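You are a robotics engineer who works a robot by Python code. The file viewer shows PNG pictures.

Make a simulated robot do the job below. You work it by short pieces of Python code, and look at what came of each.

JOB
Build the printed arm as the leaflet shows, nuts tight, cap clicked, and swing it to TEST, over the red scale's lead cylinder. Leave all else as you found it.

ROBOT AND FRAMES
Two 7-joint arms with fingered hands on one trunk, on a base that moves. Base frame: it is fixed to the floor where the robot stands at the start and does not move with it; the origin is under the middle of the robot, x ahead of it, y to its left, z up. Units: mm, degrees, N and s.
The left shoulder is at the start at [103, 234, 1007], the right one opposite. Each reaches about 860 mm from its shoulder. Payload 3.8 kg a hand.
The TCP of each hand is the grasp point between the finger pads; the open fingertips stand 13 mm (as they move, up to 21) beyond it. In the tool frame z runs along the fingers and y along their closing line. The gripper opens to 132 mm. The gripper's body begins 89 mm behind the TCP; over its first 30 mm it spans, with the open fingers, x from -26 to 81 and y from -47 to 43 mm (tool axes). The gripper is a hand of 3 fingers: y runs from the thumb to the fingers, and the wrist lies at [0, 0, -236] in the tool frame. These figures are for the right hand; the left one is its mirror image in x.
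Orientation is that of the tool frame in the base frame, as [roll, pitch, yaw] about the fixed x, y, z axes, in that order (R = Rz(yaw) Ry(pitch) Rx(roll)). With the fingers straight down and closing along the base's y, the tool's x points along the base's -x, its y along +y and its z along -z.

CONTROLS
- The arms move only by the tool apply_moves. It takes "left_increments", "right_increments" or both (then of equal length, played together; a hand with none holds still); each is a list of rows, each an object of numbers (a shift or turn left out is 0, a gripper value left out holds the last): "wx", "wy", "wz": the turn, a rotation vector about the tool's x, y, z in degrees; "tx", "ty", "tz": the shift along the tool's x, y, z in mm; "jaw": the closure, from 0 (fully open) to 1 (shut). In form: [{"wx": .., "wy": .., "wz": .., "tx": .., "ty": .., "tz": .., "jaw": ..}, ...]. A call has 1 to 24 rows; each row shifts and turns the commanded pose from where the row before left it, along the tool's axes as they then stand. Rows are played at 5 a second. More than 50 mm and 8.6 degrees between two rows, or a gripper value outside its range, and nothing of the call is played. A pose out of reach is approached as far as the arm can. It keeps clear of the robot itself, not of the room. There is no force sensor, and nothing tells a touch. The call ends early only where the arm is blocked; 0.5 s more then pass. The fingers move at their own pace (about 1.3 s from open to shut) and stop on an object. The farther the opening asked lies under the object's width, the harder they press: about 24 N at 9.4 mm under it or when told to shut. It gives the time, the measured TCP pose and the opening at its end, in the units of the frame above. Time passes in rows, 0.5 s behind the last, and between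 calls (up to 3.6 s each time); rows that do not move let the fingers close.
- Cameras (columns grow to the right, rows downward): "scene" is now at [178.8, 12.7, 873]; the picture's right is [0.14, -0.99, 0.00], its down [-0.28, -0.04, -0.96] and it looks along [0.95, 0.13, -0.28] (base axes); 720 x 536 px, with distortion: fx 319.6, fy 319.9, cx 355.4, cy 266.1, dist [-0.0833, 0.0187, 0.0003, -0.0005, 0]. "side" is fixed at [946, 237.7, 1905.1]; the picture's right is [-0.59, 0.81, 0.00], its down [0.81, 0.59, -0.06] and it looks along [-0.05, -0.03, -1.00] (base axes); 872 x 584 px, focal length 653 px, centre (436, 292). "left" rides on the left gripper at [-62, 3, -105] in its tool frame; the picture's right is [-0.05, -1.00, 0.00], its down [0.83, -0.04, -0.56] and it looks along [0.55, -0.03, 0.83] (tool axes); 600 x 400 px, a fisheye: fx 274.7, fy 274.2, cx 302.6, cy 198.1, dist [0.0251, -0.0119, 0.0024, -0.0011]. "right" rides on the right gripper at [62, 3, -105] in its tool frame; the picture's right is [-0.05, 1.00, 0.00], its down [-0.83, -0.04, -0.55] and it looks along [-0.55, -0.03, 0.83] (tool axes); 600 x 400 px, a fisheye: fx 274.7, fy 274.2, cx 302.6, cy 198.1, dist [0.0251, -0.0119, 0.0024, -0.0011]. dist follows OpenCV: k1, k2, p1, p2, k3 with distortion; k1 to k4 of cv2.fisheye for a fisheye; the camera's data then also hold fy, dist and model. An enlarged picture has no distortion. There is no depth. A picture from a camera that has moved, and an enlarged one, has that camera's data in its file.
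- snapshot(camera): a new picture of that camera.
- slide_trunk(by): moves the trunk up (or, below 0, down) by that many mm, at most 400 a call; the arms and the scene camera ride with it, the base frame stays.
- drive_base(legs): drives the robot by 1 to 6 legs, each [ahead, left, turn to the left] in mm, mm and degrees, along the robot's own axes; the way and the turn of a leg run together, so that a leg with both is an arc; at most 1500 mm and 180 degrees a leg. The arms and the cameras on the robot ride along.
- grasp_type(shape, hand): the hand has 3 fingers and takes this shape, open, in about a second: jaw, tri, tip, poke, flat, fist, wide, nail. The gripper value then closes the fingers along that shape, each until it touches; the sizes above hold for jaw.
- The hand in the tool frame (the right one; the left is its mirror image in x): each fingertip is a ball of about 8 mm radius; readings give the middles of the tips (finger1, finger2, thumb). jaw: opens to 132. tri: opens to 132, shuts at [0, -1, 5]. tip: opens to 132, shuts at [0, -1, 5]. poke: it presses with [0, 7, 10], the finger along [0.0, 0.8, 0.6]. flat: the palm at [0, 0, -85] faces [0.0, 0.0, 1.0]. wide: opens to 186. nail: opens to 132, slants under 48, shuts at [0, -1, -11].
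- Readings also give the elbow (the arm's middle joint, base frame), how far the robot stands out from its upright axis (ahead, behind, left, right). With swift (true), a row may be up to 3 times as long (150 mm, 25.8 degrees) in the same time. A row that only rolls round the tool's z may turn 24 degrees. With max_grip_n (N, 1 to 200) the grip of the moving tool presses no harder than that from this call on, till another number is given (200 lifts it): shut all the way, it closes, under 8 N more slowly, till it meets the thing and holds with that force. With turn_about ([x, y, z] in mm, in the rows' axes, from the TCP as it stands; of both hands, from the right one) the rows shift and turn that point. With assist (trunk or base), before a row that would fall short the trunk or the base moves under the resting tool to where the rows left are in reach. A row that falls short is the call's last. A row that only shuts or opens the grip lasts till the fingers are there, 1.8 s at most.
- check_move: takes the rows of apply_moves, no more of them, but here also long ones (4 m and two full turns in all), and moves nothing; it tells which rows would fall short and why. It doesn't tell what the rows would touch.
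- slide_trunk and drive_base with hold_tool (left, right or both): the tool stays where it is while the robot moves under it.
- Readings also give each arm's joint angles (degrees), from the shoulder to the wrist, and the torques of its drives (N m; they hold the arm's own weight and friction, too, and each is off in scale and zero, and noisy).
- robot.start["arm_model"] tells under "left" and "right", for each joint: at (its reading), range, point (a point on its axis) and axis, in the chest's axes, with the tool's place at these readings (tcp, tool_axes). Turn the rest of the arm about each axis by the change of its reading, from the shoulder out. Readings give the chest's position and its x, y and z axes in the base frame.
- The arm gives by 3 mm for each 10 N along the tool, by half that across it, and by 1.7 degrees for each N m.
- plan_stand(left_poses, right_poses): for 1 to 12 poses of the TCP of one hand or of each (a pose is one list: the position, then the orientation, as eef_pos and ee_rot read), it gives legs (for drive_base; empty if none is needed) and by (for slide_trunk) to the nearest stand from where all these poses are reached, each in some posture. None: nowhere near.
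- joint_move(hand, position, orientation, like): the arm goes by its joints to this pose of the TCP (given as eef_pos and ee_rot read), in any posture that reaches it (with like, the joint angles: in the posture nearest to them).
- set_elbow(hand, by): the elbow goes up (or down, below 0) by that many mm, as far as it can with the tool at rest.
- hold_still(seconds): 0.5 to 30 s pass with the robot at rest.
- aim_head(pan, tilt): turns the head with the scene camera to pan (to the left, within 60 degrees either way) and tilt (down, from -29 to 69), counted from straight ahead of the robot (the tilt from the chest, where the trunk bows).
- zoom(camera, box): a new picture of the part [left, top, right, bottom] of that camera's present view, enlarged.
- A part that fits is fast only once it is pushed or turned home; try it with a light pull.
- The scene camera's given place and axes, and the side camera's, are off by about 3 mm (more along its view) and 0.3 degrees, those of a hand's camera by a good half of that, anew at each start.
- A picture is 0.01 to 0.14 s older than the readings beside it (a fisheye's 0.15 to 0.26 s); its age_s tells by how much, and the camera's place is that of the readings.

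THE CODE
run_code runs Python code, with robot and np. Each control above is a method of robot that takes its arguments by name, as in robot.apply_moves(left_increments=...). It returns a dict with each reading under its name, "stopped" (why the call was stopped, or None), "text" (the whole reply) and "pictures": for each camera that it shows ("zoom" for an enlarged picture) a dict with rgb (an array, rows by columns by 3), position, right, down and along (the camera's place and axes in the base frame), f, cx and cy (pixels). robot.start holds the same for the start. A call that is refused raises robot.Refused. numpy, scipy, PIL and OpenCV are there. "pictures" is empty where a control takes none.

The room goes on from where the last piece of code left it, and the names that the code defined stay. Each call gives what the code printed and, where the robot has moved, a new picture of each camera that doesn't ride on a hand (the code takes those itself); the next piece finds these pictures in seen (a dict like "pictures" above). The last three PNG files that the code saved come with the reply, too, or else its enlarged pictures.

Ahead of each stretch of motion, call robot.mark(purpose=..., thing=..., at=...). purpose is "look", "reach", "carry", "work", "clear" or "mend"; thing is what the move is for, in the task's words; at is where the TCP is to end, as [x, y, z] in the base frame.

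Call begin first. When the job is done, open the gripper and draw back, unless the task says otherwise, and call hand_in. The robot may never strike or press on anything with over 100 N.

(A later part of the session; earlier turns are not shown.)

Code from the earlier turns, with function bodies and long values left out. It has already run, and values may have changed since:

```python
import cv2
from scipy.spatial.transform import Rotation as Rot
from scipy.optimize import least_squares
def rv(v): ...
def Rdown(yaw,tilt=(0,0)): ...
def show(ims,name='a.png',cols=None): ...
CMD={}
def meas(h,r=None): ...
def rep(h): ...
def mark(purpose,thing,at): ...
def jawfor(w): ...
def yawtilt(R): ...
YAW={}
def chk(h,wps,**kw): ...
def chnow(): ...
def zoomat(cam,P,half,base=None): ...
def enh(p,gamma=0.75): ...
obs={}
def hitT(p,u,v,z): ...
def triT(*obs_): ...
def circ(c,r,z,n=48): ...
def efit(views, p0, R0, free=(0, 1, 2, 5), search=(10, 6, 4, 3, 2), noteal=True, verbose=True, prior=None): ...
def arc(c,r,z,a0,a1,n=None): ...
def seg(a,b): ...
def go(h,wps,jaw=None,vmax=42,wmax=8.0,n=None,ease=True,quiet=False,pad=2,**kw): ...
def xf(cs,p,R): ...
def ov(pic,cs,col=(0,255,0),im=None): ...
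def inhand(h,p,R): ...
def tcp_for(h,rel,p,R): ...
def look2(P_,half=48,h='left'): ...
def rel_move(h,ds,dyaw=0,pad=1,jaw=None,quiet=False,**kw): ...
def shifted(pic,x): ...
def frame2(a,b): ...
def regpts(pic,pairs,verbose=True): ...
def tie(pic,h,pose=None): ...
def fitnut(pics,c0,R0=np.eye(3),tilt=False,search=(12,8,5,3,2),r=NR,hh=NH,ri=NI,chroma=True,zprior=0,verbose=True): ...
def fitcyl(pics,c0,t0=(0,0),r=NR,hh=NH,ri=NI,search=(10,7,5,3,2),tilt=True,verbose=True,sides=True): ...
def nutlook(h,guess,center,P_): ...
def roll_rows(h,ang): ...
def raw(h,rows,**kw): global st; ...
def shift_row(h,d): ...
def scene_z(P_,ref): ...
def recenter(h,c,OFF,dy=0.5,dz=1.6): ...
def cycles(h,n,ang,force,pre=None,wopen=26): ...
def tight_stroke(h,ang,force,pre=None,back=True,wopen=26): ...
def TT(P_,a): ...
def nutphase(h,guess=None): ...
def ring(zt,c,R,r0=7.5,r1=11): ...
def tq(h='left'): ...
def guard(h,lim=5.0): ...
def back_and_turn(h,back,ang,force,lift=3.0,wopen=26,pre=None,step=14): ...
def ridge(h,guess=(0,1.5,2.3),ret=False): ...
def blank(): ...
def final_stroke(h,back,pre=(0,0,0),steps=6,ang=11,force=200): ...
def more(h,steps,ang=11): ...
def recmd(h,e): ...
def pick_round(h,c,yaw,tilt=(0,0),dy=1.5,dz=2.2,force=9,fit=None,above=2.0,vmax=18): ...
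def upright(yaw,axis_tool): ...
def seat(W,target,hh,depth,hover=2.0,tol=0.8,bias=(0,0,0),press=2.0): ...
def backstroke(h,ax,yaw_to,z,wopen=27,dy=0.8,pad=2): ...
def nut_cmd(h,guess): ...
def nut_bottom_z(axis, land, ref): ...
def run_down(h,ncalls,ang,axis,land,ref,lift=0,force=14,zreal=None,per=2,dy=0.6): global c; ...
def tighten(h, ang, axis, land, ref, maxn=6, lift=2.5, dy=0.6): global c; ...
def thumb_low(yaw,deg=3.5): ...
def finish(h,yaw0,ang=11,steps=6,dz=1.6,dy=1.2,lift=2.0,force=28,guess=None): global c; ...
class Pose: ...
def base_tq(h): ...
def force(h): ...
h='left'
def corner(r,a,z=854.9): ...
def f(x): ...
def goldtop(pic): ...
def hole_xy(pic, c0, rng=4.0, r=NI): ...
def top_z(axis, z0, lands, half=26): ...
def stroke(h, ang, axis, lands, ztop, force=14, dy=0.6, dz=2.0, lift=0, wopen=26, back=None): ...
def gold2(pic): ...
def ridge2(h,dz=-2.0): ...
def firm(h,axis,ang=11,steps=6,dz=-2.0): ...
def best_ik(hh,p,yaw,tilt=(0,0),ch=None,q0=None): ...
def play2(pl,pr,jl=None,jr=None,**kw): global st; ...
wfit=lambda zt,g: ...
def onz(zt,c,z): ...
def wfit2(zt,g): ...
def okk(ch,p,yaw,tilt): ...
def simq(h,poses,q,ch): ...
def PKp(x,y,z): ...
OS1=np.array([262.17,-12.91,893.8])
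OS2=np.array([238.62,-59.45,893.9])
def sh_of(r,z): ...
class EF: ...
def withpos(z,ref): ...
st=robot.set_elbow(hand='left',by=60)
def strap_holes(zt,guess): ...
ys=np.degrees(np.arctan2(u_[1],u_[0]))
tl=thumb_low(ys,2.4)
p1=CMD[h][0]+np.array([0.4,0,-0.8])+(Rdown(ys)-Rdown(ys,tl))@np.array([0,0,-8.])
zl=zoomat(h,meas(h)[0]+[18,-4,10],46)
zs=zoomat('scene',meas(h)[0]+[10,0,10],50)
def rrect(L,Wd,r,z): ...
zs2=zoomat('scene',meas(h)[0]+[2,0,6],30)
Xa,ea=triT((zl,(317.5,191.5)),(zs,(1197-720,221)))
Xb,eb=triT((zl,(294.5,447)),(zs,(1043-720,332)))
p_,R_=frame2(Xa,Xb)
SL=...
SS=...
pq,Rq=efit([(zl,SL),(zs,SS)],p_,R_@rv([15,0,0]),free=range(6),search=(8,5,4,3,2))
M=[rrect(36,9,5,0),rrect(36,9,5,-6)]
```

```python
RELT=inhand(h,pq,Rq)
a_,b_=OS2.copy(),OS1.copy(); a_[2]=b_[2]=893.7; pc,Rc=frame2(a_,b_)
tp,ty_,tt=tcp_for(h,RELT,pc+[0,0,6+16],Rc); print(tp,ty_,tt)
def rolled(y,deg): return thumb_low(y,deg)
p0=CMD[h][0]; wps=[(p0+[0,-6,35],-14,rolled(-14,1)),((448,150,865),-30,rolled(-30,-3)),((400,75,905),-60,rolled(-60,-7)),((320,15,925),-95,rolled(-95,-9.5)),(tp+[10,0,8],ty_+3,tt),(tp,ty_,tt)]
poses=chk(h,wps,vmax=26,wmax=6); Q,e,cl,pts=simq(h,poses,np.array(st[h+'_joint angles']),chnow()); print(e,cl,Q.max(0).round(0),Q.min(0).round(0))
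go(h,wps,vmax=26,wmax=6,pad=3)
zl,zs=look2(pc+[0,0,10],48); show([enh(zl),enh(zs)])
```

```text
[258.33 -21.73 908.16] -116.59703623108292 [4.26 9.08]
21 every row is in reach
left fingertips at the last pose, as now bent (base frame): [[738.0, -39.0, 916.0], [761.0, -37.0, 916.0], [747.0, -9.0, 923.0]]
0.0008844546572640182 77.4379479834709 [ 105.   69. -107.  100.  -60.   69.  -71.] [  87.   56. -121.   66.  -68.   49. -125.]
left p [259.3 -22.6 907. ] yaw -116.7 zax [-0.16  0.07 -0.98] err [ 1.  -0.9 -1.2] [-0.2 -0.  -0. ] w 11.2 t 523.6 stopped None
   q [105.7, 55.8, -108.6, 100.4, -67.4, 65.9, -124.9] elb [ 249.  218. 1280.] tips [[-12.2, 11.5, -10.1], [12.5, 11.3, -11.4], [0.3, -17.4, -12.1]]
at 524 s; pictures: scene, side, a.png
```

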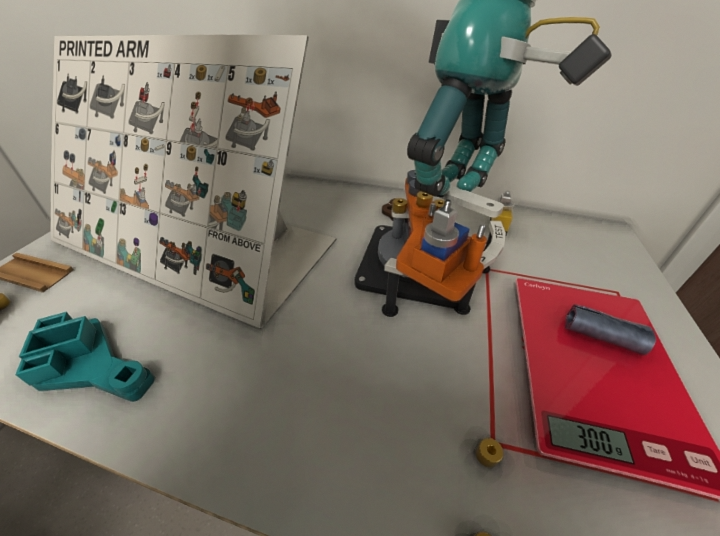

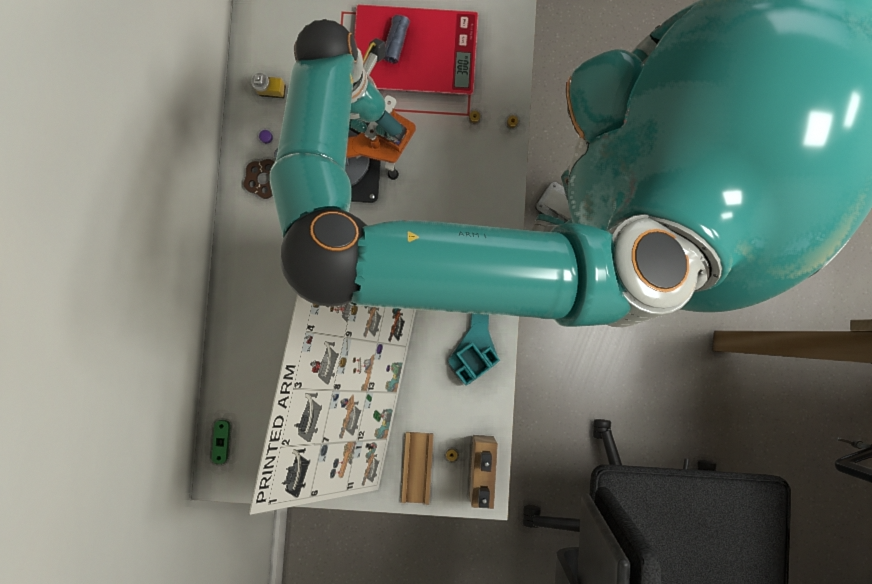

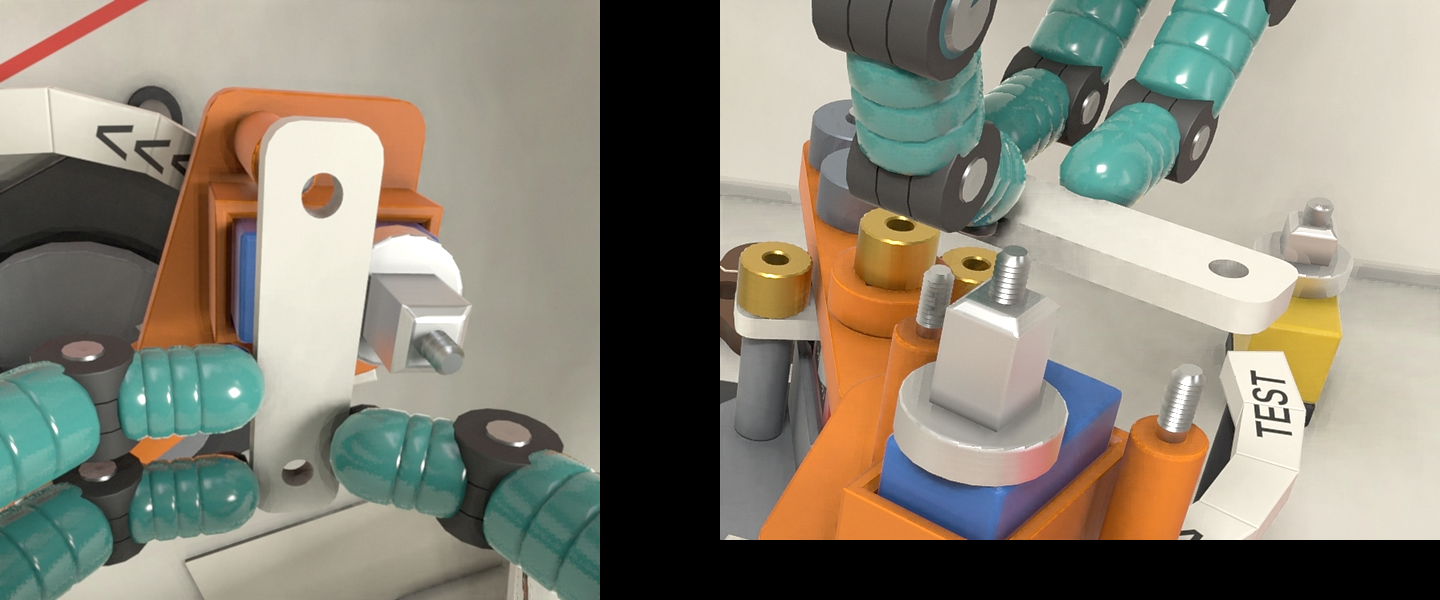

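```python
bL,bS=obs['blue_in']['L'],obs['blue_in']['S']
bS=regpts(bS,[(np.array([348.1,29.4,843.8]),np.array([113,134.]))])
prs=[((406,210),(279,148)),((354,445),(535,248)),((246,365),(356,127))]
def f(x):
    L=shifted(bL,x); X=[triT((L,a),(bS,b)) for a,b in prs]; return np.r_[[e[0] for _,e in X],0.5*(X[0][0][2]-893.6),0.5*(X[1][0][2]-893.6),0.5*(X[2][0][2]-916.5)]
s=least_squares(f,[0.3,0.3],diff_step=None,x_scale=1,jac='3-point') if 0 else None
best=min(((np.sum(f(np.array([a,b]))**2),a,b) for a in np.arange(-3,3.01,.25) for b in np.arange(-3,3.01,.25))); print(best)
bL=shifted(bL,np.array(best[1:])); OS1,OS2,SB=[triT((bL,a),(bS,b))[0] for a,b in prs]; print(OS1,OS2,SB,np.linalg.norm(OS1-OS2))
landL=[(SB,np.array([450,360.]))]; landS=[(SB,np.array([295,252.])),(OS2,np.array([468,371.])),(OS1,np.array([218,270.]))]
rl=regpts(zl,landL); rs=regpts(zs,landS)
SL=[circ((26,0),3.25,0,24),circ((-26,0),3.25,0,24),seg((-2,9,0),(31,9,0)),seg((-8,-9,0),(31,-9,0)),seg((36,-4,0),(36,4,0)),seg((-36,-4,0),(-36,4,0))]
SS=[circ((26,0),3.25,0,24),seg((0,-9,-6),(30,-9,-6)),seg((8,9,0),(31,9,0)),seg((0,-9,0),(30,-9,0)),seg((36,-3,-6),(36,3,-6))]
pm,Rm_=meas(h); p_,R_=pm+Rm_@RELT[0],Rm_@RELT[1]
Xa,ea=triT((rl,(322,195.5)),(rs,(509,268))); print(Xa,ea,p_+R_@[26,0,0]); p_=p_+Xa-(p_+R_@[26,0,0])
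E=EF(h,[dict(cam=h,c=pc+[0,0,10],half=48,pic=zl,land=landL,cs=SL),dict(cam='scene',c=pc+[0,0,10],half=48,pic=zs,land=landS,cs=SS)],p_,R_)
def holes(E): return E.p+E.R@[26,0,-6]-OS2, E.p+E.R@[-26,0,-6]-OS1
print(holes(E)); STUDS=[circ(OS1,3,OS1[2]-1),circ(OS2,3,OS2[2]-1),circ(SB,3,SB[2]-1)]; E.view(STUDS)
```

```text
reg [0.73 0.79] [-0.  0.]
(np.float64(0.5047626930172034), np.float64(0.25), np.float64(0.25))
[261.91 -13.21 893.27] [238.63 -59.1  893.16] [227.97 -24.75 917.35] 51.455708086034825
reg [-0.23  0.18] [ 0. -0.]
reg [0.59 1.13] [-1.  -0.7 -1.  -0.7  2.3  1.5]
[238.4  -60.09 914.37] [0.52 0.52] [239.62 -60.2  914.64]
fit [250.3  -36.29 913.85] yaw -117.06 tilt [-1.02  0.06] n 309 / 325 med 0.11
(array([-0.17, -0.45, 15.12]), array([ 0.21, -0.04, 14.16]))
at 524 s; pictures: a.png
```

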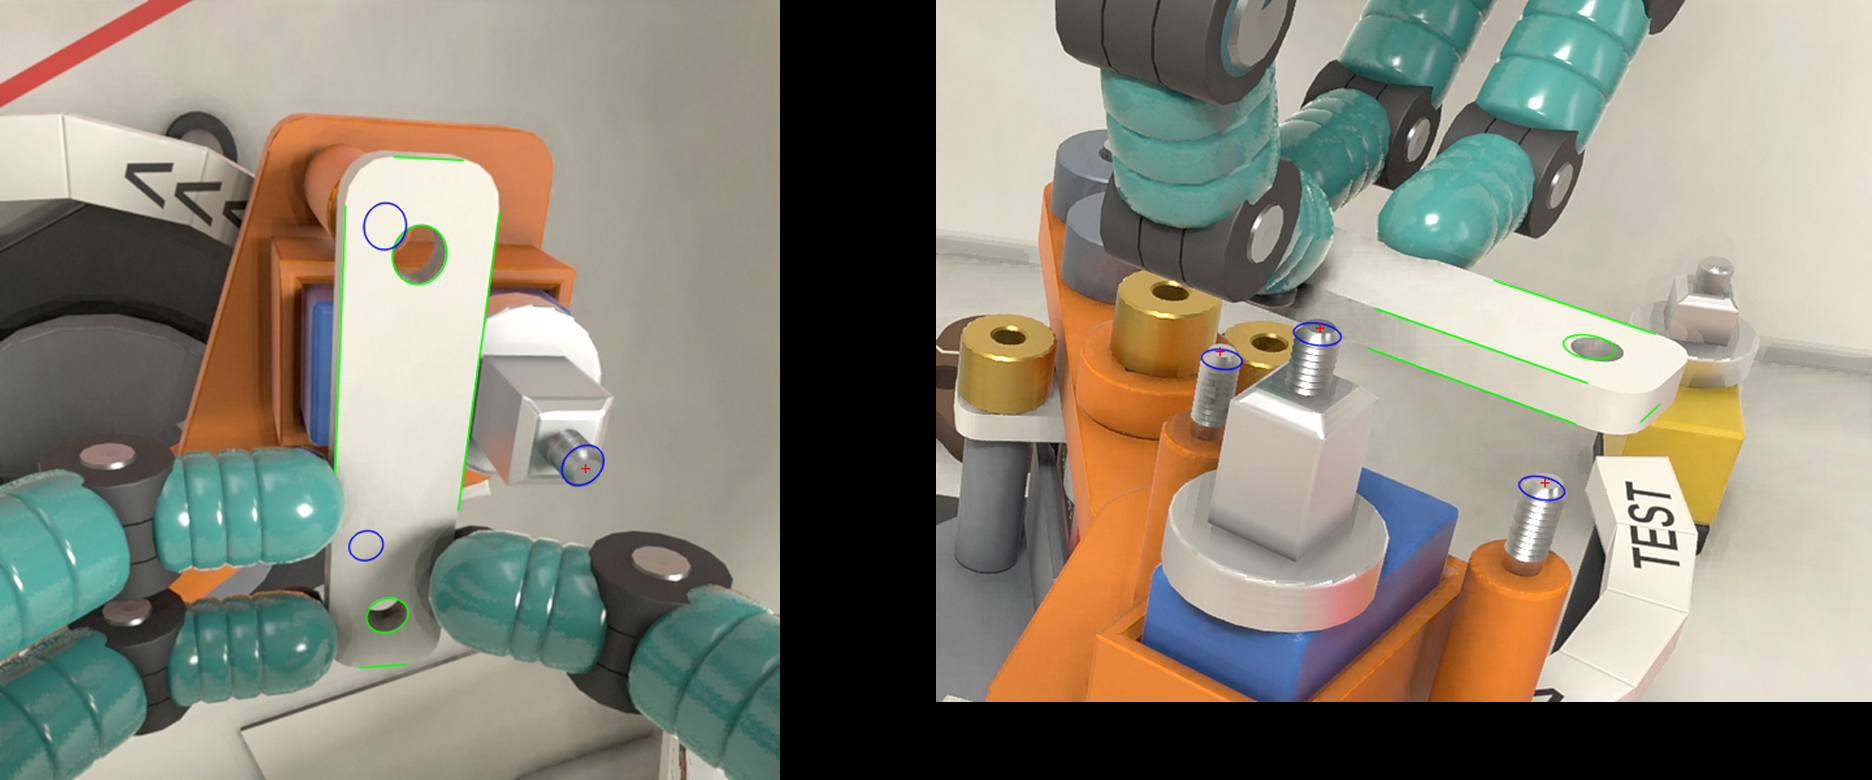

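```python
tb=hitT(E.v[0]['reg'],500/1.3,593/1.3,E.p[2]+5.5); print('thumb in strap frame',(E.R.T@(tb-E.p)).round(1),'shaft',(E.R.T@(SB-E.p)).round(1))
pc,Rc=frame2(np.r_[OS2[:2],893.3],np.r_[OS1[:2],893.3]); base_tq(h)
E.move_to(pc+[0,0,6+3.0],Rc,n=3,pad=3); E.update(); print(holes(E),force(h).round(1)); E.view(STUDS)
```

```text
thumb in strap frame [-18.7 -15.2   5.9] shaft [ -0.1 -25.1   3.7]
  land [0.82, 0.92, 0.72, 0.51]
fit [250.39 -36.16 903.11] yaw -116.88 tilt [ 0.29 -0.33] n 307 / 325 med 0.21
(array([ 0.04, -0.22,  3.77]), array([0.27, 0.27, 4.03])) [-0.4 -0.  -0.3]
at 525 s; pictures: scene, side, a.png
```

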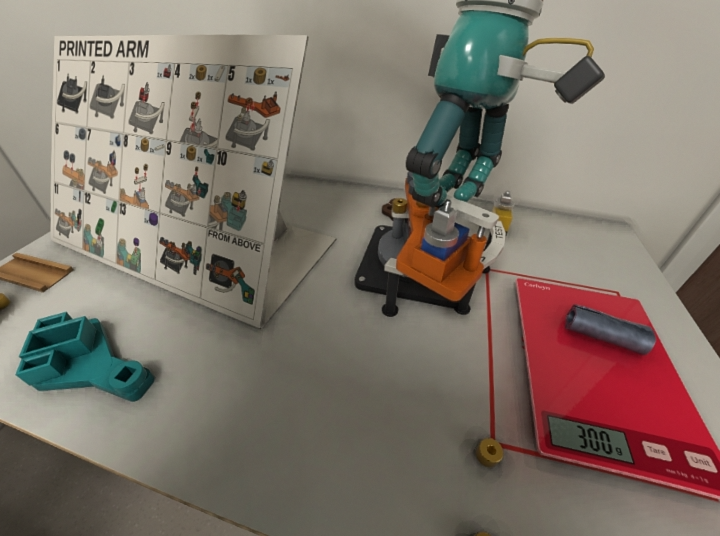

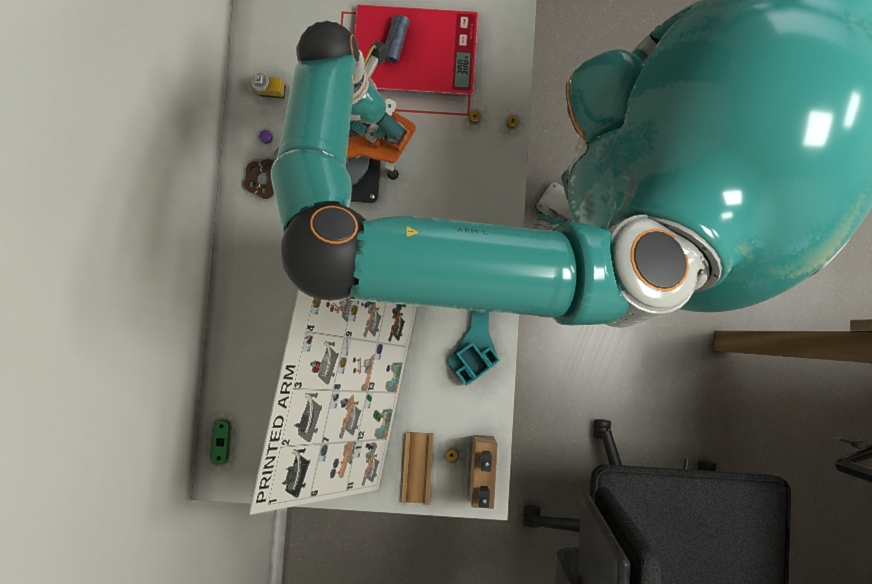

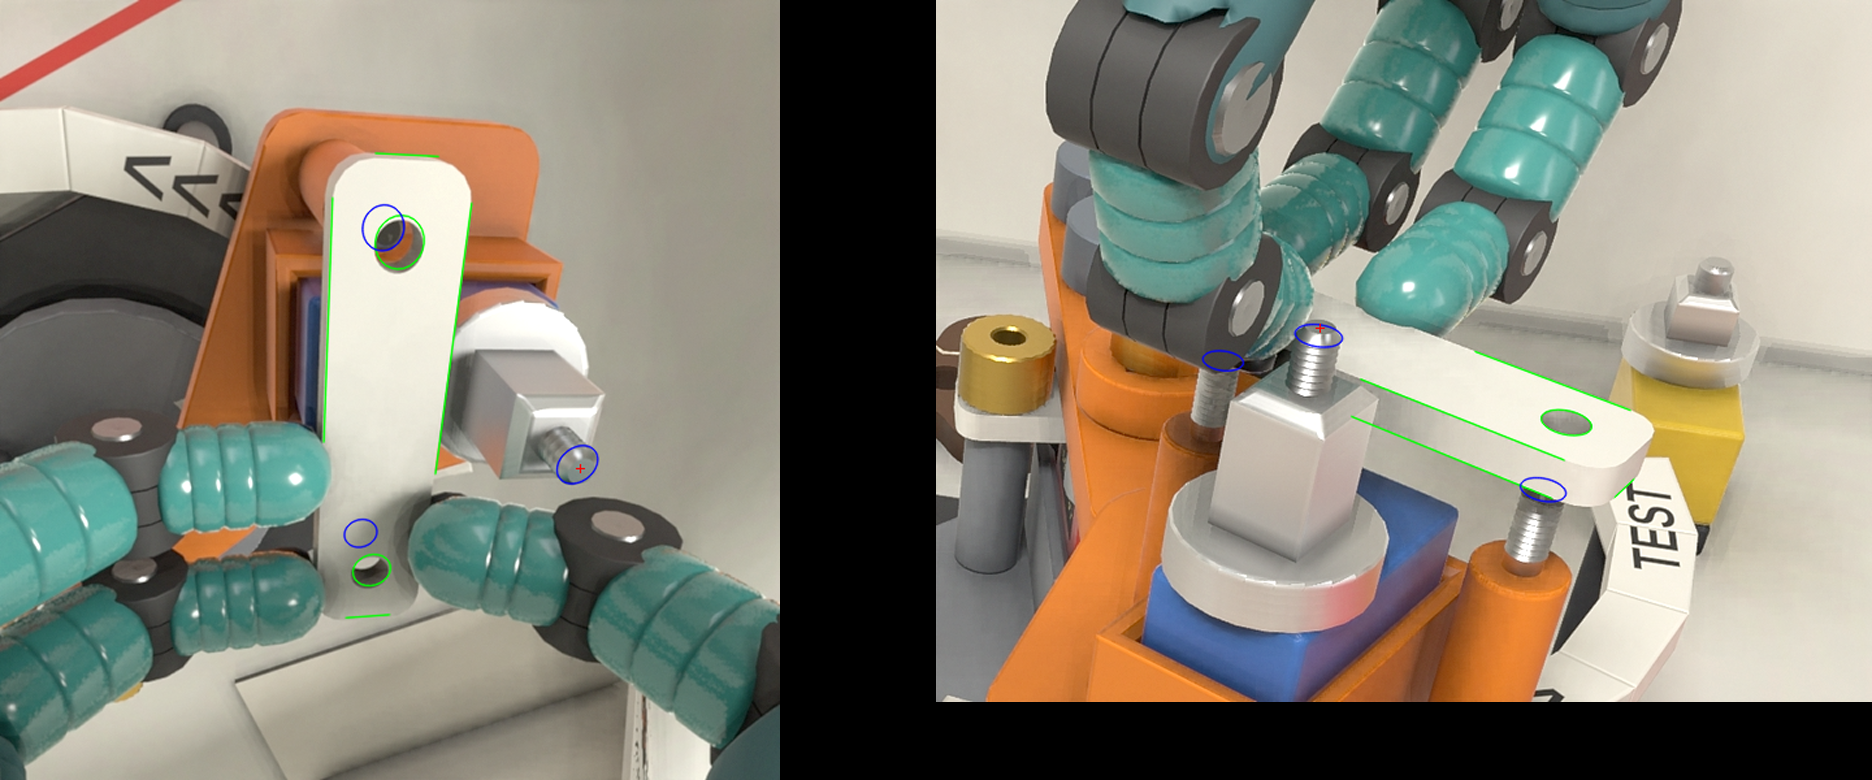

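```python
rel_move(h,[(0,0,-2.2)]*4,pad=3,quiet=True); E.update(); hh_=holes(E); print(hh_,force(h).round(1))
if max(hh_[0][2],hh_[1][2])<-2.5:
    rel_move(h,[(0,0,-2.2)]*3,pad=3,quiet=True); E.update(); print(holes(E),force(h).round(1))
E.view(STUDS)
```

```text
land [0.38, 0.88]
fit [249.88 -35.42 894.84] yaw -117.12 tilt [ 0.42 -0.41] n 312 / 325 med 0.27
(array([-0.56,  0.58, -4.58]), array([-0.14,  0.98, -4.18])) [-0.5 -0.  -0.3]
  land [0.72]
fit [250.16 -34.58 889.46] yaw -117.12 tilt [ 0.37 -0.34] n 292 / 325 med 0.24
(array([-0.29,  1.42, -9.92]), array([ 0.13,  1.81, -9.59])) [-0.6  0.2  0. ]
at 528 s; pictures: scene, side, a.png
```

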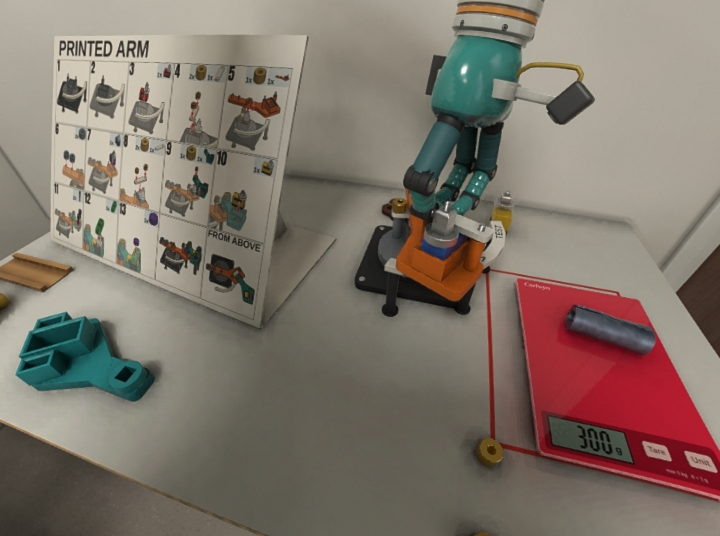

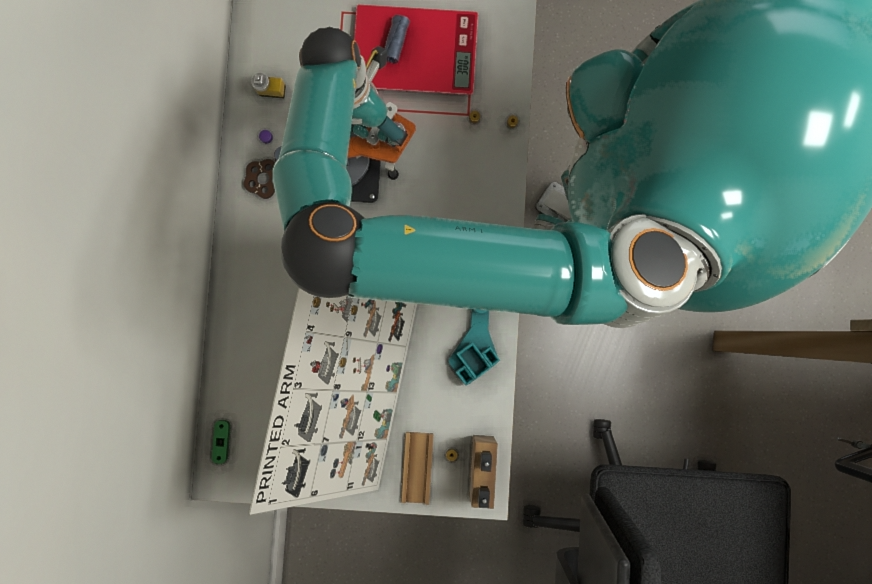

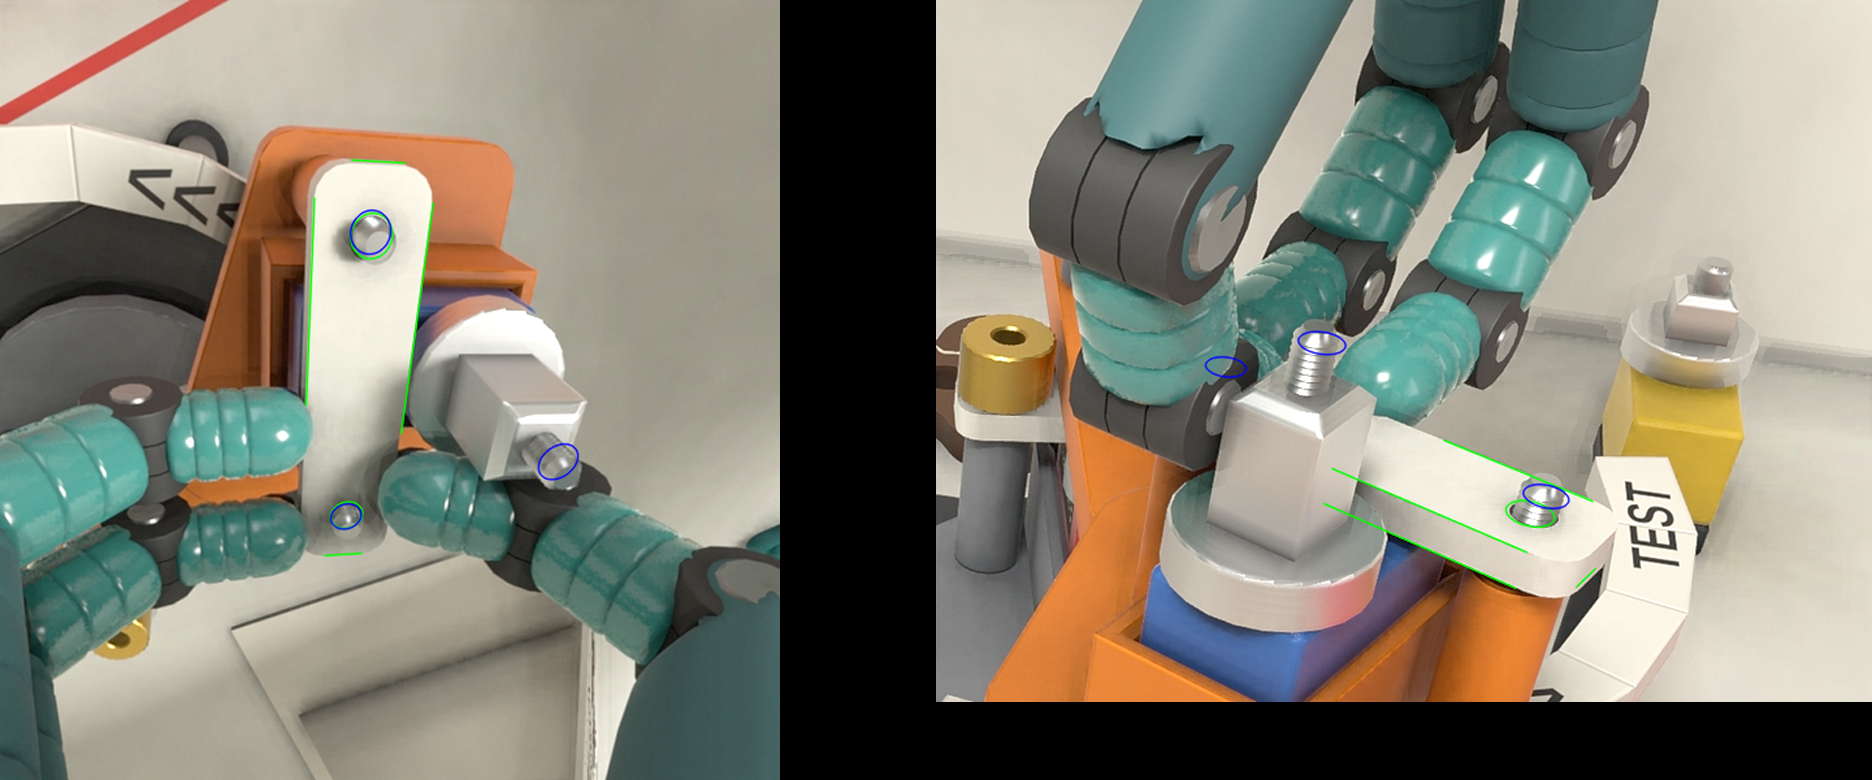

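```python
p0=CMD[h][0]; y0=YAW[h]; t0=yawtilt(CMD[h][1])[1]; mark('clear','second strap',p0+[0,0,60])
rel_move(h,[(0,0,-1.5)],pad=0,quiet=True); raw(h,[dict(jaw=jawfor(27))])
go(h,[(p0+[0,0,28],y0,t0),(p0+[-4,-3,50],y0+4,t0*0.6),(p0+[-25,-14,72],y0+18,(0,0))],pad=0,quiet=True)
NB=np.array([99.3,-96.3,773.6]); mark('reach','nut for the second strap',NB+[0,0,2])
st=robot.grasp_type(shape='tri',hand='left')
obs['strap2_in']=dict(L=zoomat(h,pc+[-8,0,0],55),S=zoomat('scene',pc+[-8,0,-5],45))
show([enh(obs['strap2_in']['L']),enh(obs['strap2_in']['S'])]); rep(h)
wps=[((160,-75,925),-50,(0,0)),((105,-94,860),-8,(0,0)),(NB+[0,0,45],0,(0,0))]
poses=chk(h,wps); Q,e,cl,pts=simq(h,poses,np.array(st[h+'_joint angles']),chnow()); print(e,cl,Q.max(0).round(0),Q.min(0).round(0))
```

```text
left p [232.9 -35.8 952. ] yaw -98.6 zax [-0.  0. -1.] err [-0.4 -0.3 -1.5] [ 0.2  0.1 -0.2] w 130.3 t 532.2 stopped None
   q [115.6, 58.8, -110.3, 114.4, -74.6, 61.3, -92.3] elb [ 232.  230. 1327.] tips [[-12.3, 74.0, 6.0], [12.1, 73.7, 5.9], [0.0, -72.4, 5.2]]
14 every row is in reach
left fingertips at the last pose, as now bent (base frame): [[669.0, 99.0, 812.0], [656.0, 119.0, 812.0], [539.0, 31.0, 813.0]]
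0.00506156017526561 239.4894723510394 [ 120.   58. -111.  121.  -75.   61.   44.] [ 112.   28. -120.  115.  -94.   43.  -87.]
at 532 s; pictures: scene, side, a.png
```

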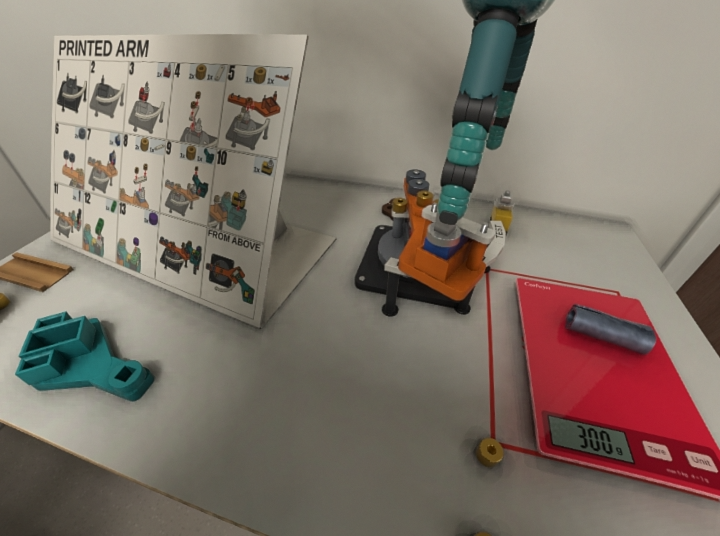

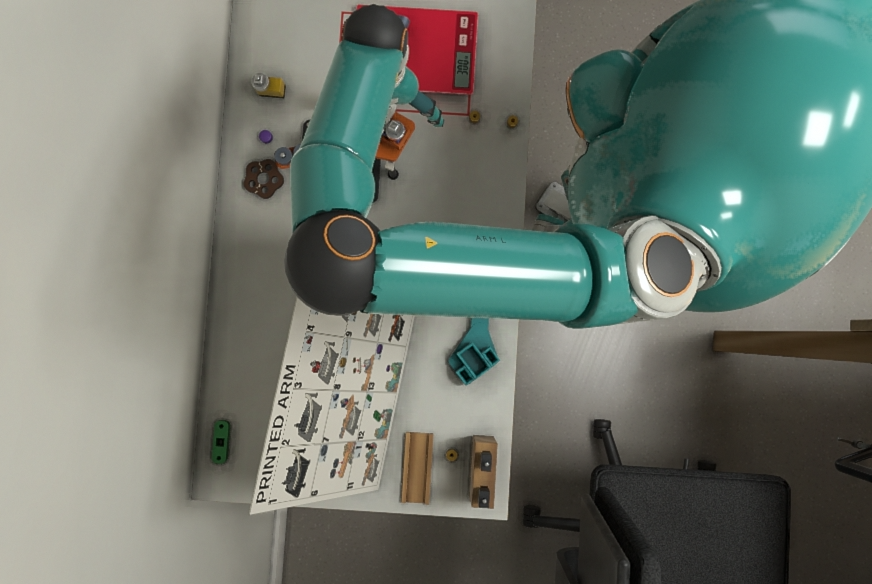

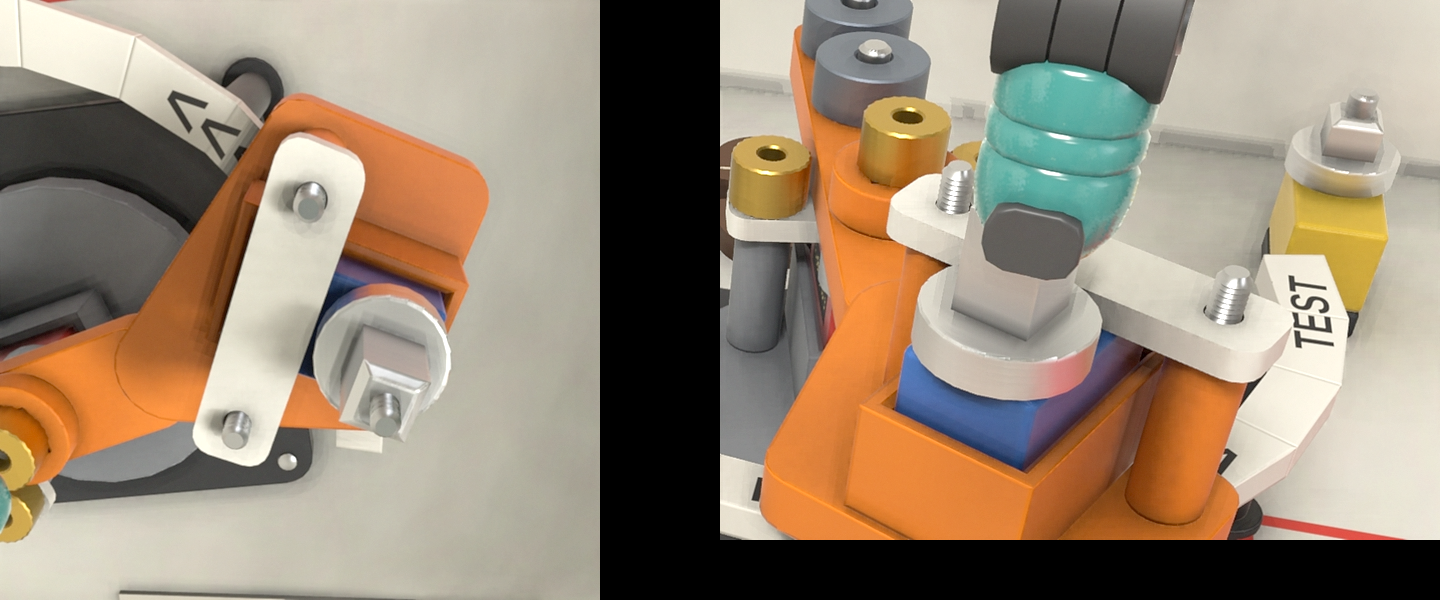

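```python
wps=[((165,-72,930),-72,(0,0)),((106,-94,865),-52,(0,0)),(NB+[0,0,45],-48,(0,0))]
go(h,wps,jaw=[jawfor(32)],pad=3)
zt=tie(zoomat(h,NB,50),h,CMD[h]); e_=meas(h)[0]-CMD[h][0]
cn,_,ims=fitnut([zt],NB-e_,search=(16,10,6,3,2)); cn=onz(zt,cn,773.6-e_[2]); print(cn,e_); show(ims)
```

```text
left p [101.6 -94.7 818. ] yaw -48.2 zax [ 0.01  0.   -1.  ] err [ 2.3  1.6 -0.6] [ 0.1 -0.4 -0.2] w 32.9 t 534.7 stopped None
   q [109.7, 29.7, -118.2, 116.7, -95.8, 45.6, -4.5] elb [ 225.   82. 1263.] tips [[-12.0, 23.4, 4.4], [12.3, 23.8, 4.9], [-0.4, -25.5, 4.2]]
pfit [ 96.85 -98.28 776.03] n 139 med 0.52
[ 96.29 -97.77 774.2 ] [ 2.31  1.61 -0.6 ]
at 535 s; pictures: scene, side, a.png
```

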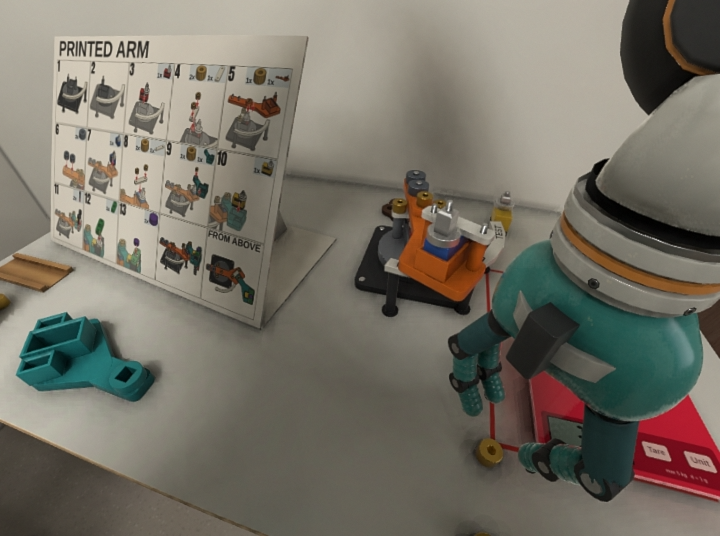

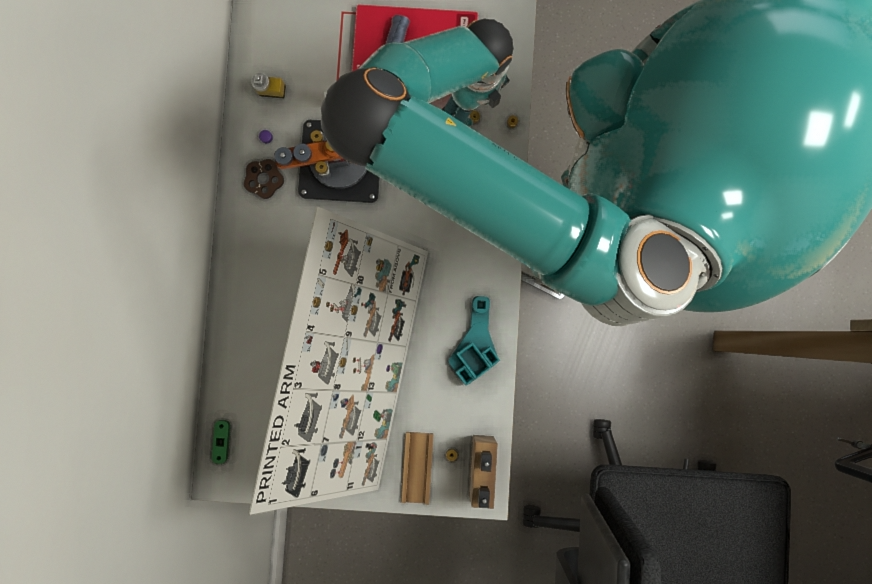

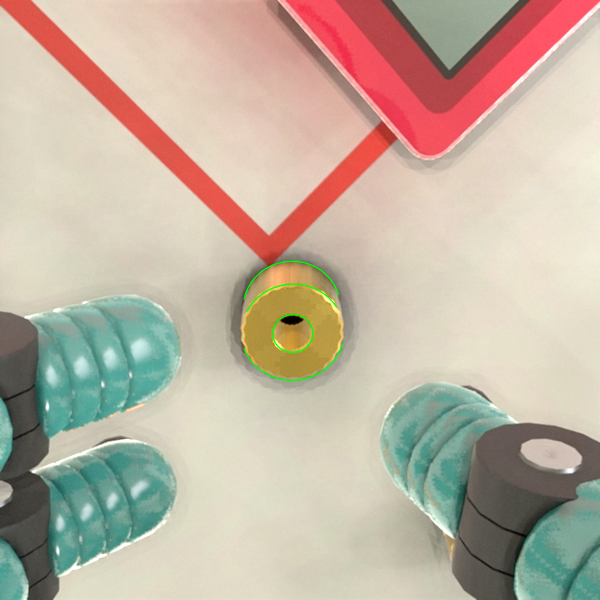

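```python
def nfit(zt,g):
    zr=773.6-(meas(h)[0]-CMD[h][0])[2]; c,rr=hole_xy(zt,np.r_[g[:2],zr],4.5); c2,_,ims=fitnut([zt],c,search=(5,3,2),verbose=False)
    if np.linalg.norm(onz(zt,c2,zr)-c)>1.2: print('fits differ',c,c2); c2=c
    return onz(zt,c2,0.65*zr+0.35*c2[2]),None,ims
cn=(cn+NB)/2; tl=thumb_low(-48,2)
rn,ims=pick_round(h,cn,-48,tl,dz=2.4,fit=nfit); show(ims)
```

```text
clr 232
correct [ 0.6 -1.9 -1. ]
left p [ 99.1 -98.2 776.9] yaw -48.2 zax [ 0.03  0.02 -1.  ] err [ 1.9  1.7 -0.3] [-0.1 -0.2 -0.2] w 8.9 t 538.0 stopped None
   q [105.7, 23.7, -120.7, 111.6, -99.9, 45.2, -1.1] elb [ 215.   55. 1230.] tips [[-11.8, 14.3, 4.9], [12.4, 15.8, 5.2], [0.4, -11.0, 3.5]]
in tool [0.3 4.  3.6]
at 538 s; pictures: scene, side, a.png
```

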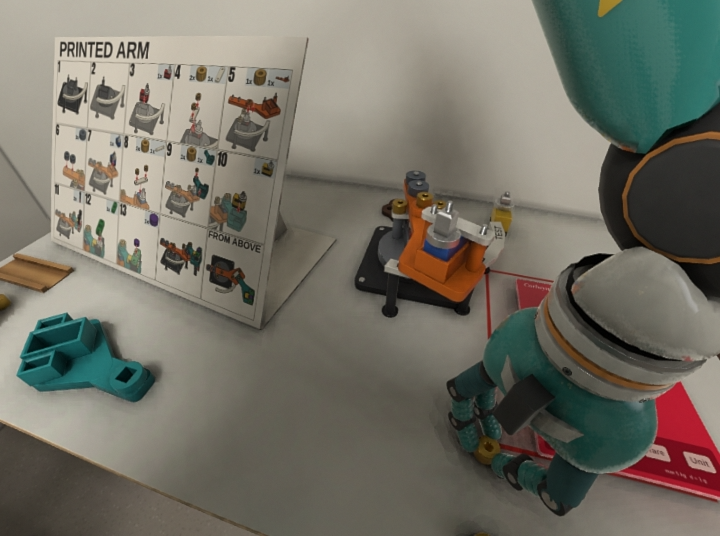

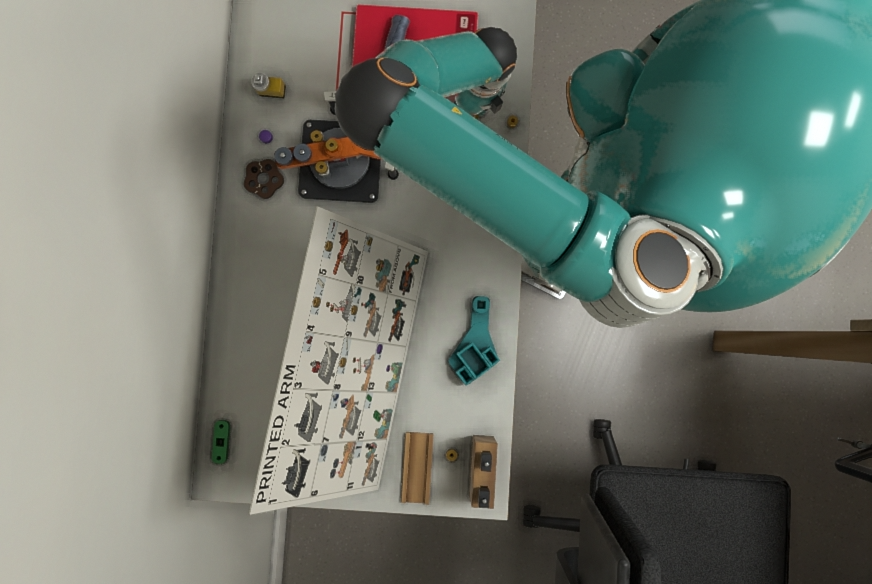

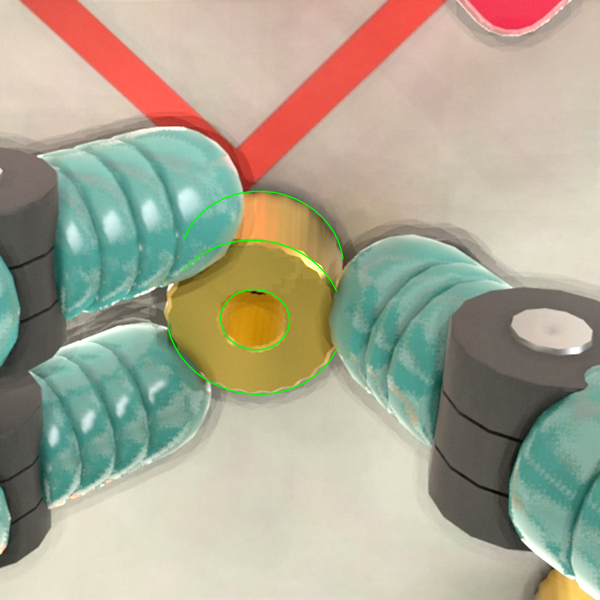

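```python
mark('carry','nut for the second strap',OS2+[0,0,11])
rel_move(h,[(0,0,6),(0,0,10)],pad=2)
zl=zoomat(h,meas(h)[0]+[0,0,-5],26); zs=zoomat('scene',meas(h)[0]+[0,0,-5],26)
cN,tN,ims=fitcyl([zl,zs],meas(h)[0]+meas(h)[1]@rn,search=(16,10,7,5,3,2)); print(meas(h)[1].T@(cN-meas(h)[0])); show(ims)
```

```text
left p [ 98.2 -99.5 792.6] yaw -48.2 zax [ 0.03  0.02 -1.  ] err [ 1.   0.4 -0.6] [-0.1 -0.2 -0.2] w 8.7 t 538.9 stopped None
   q [107.5, 24.9, -119.5, 113.2, -98.0, 46.0, -1.9] elb [ 217.   57. 1248.] tips [[-11.8, 14.3, 4.9], [12.5, 14.9, 4.8], [-0.5, -9.7, 4.2]]
pfit [101.01 -96.3  789.01   9.21  -2.88] n 133 med 0.79
[0.54 4.11 3.74]
at 539 s; pictures: scene, side, a.png
```

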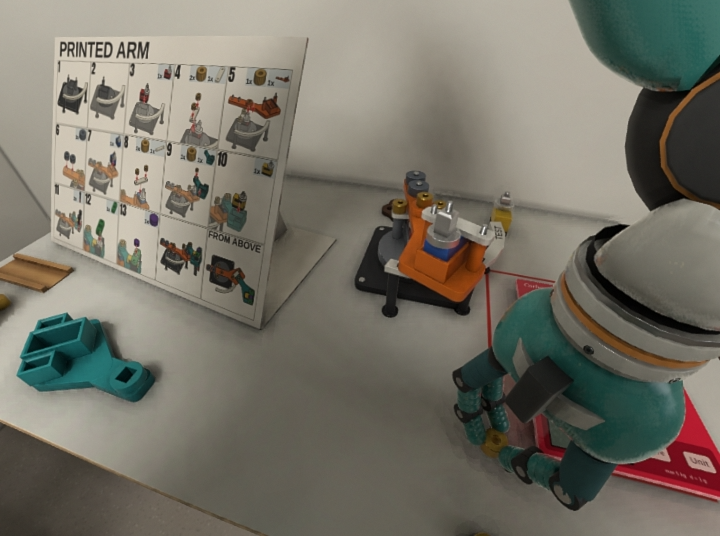

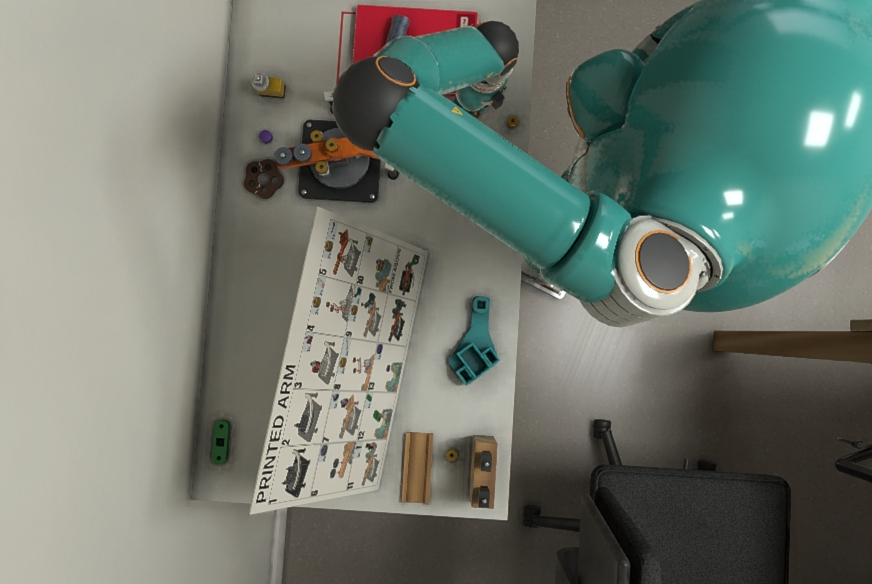

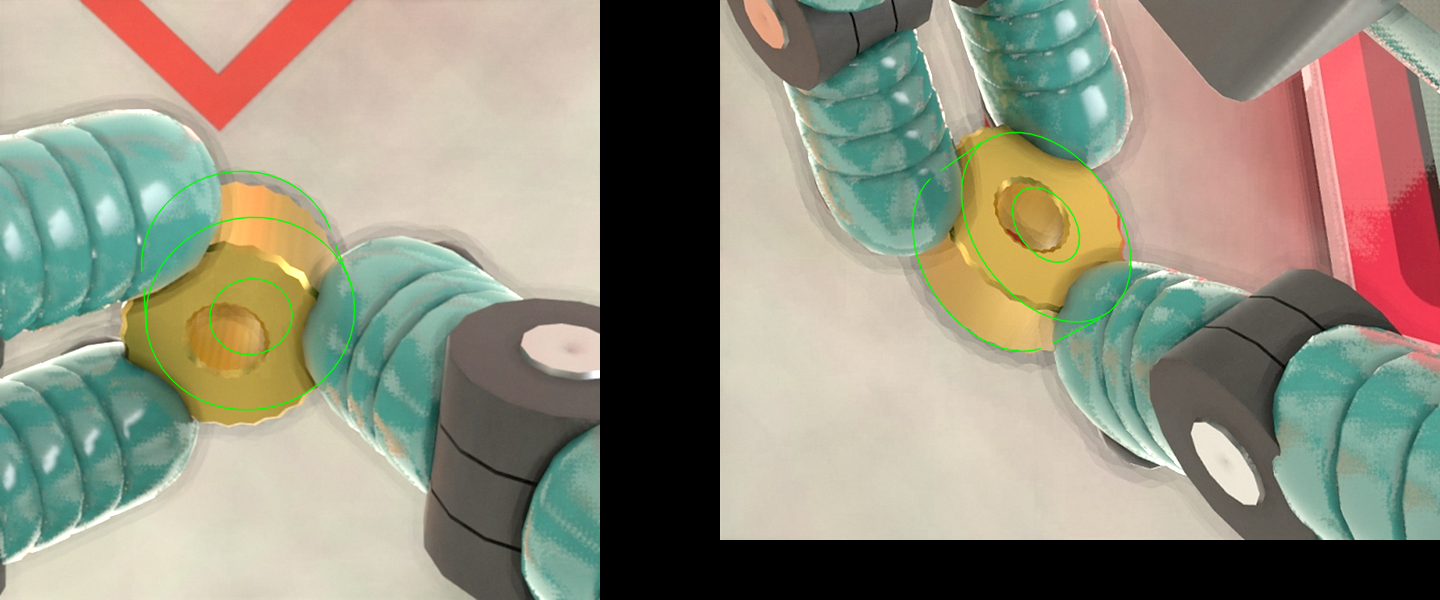

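```python
X,e=triT((zl,(227,340)),(zs,(313,214))); print(X,e)
rl=regpts(zl,[(X,np.array([227,340.]))]); rs=regpts(zs,[(X,np.array([313,214.]))])
cN,tN,ims=fitcyl([rl,rs],X,search=(6,4,3,2)); print(meas(h)[1].T@(cN-meas(h)[0])); show(ims)
```

```text
[101.18 -94.18 790.71] [0.41 0.41]
reg [ 0.41 -0.02] [0. 0.]
reg [-0.32 -0.4 ] [-0. -0.]
pfit [101.35 -94.19 790.61  -0.83   0.97] n 189 med 0.75
[1.88 5.82 2.2 ]
at 539 s; pictures: a.png
```

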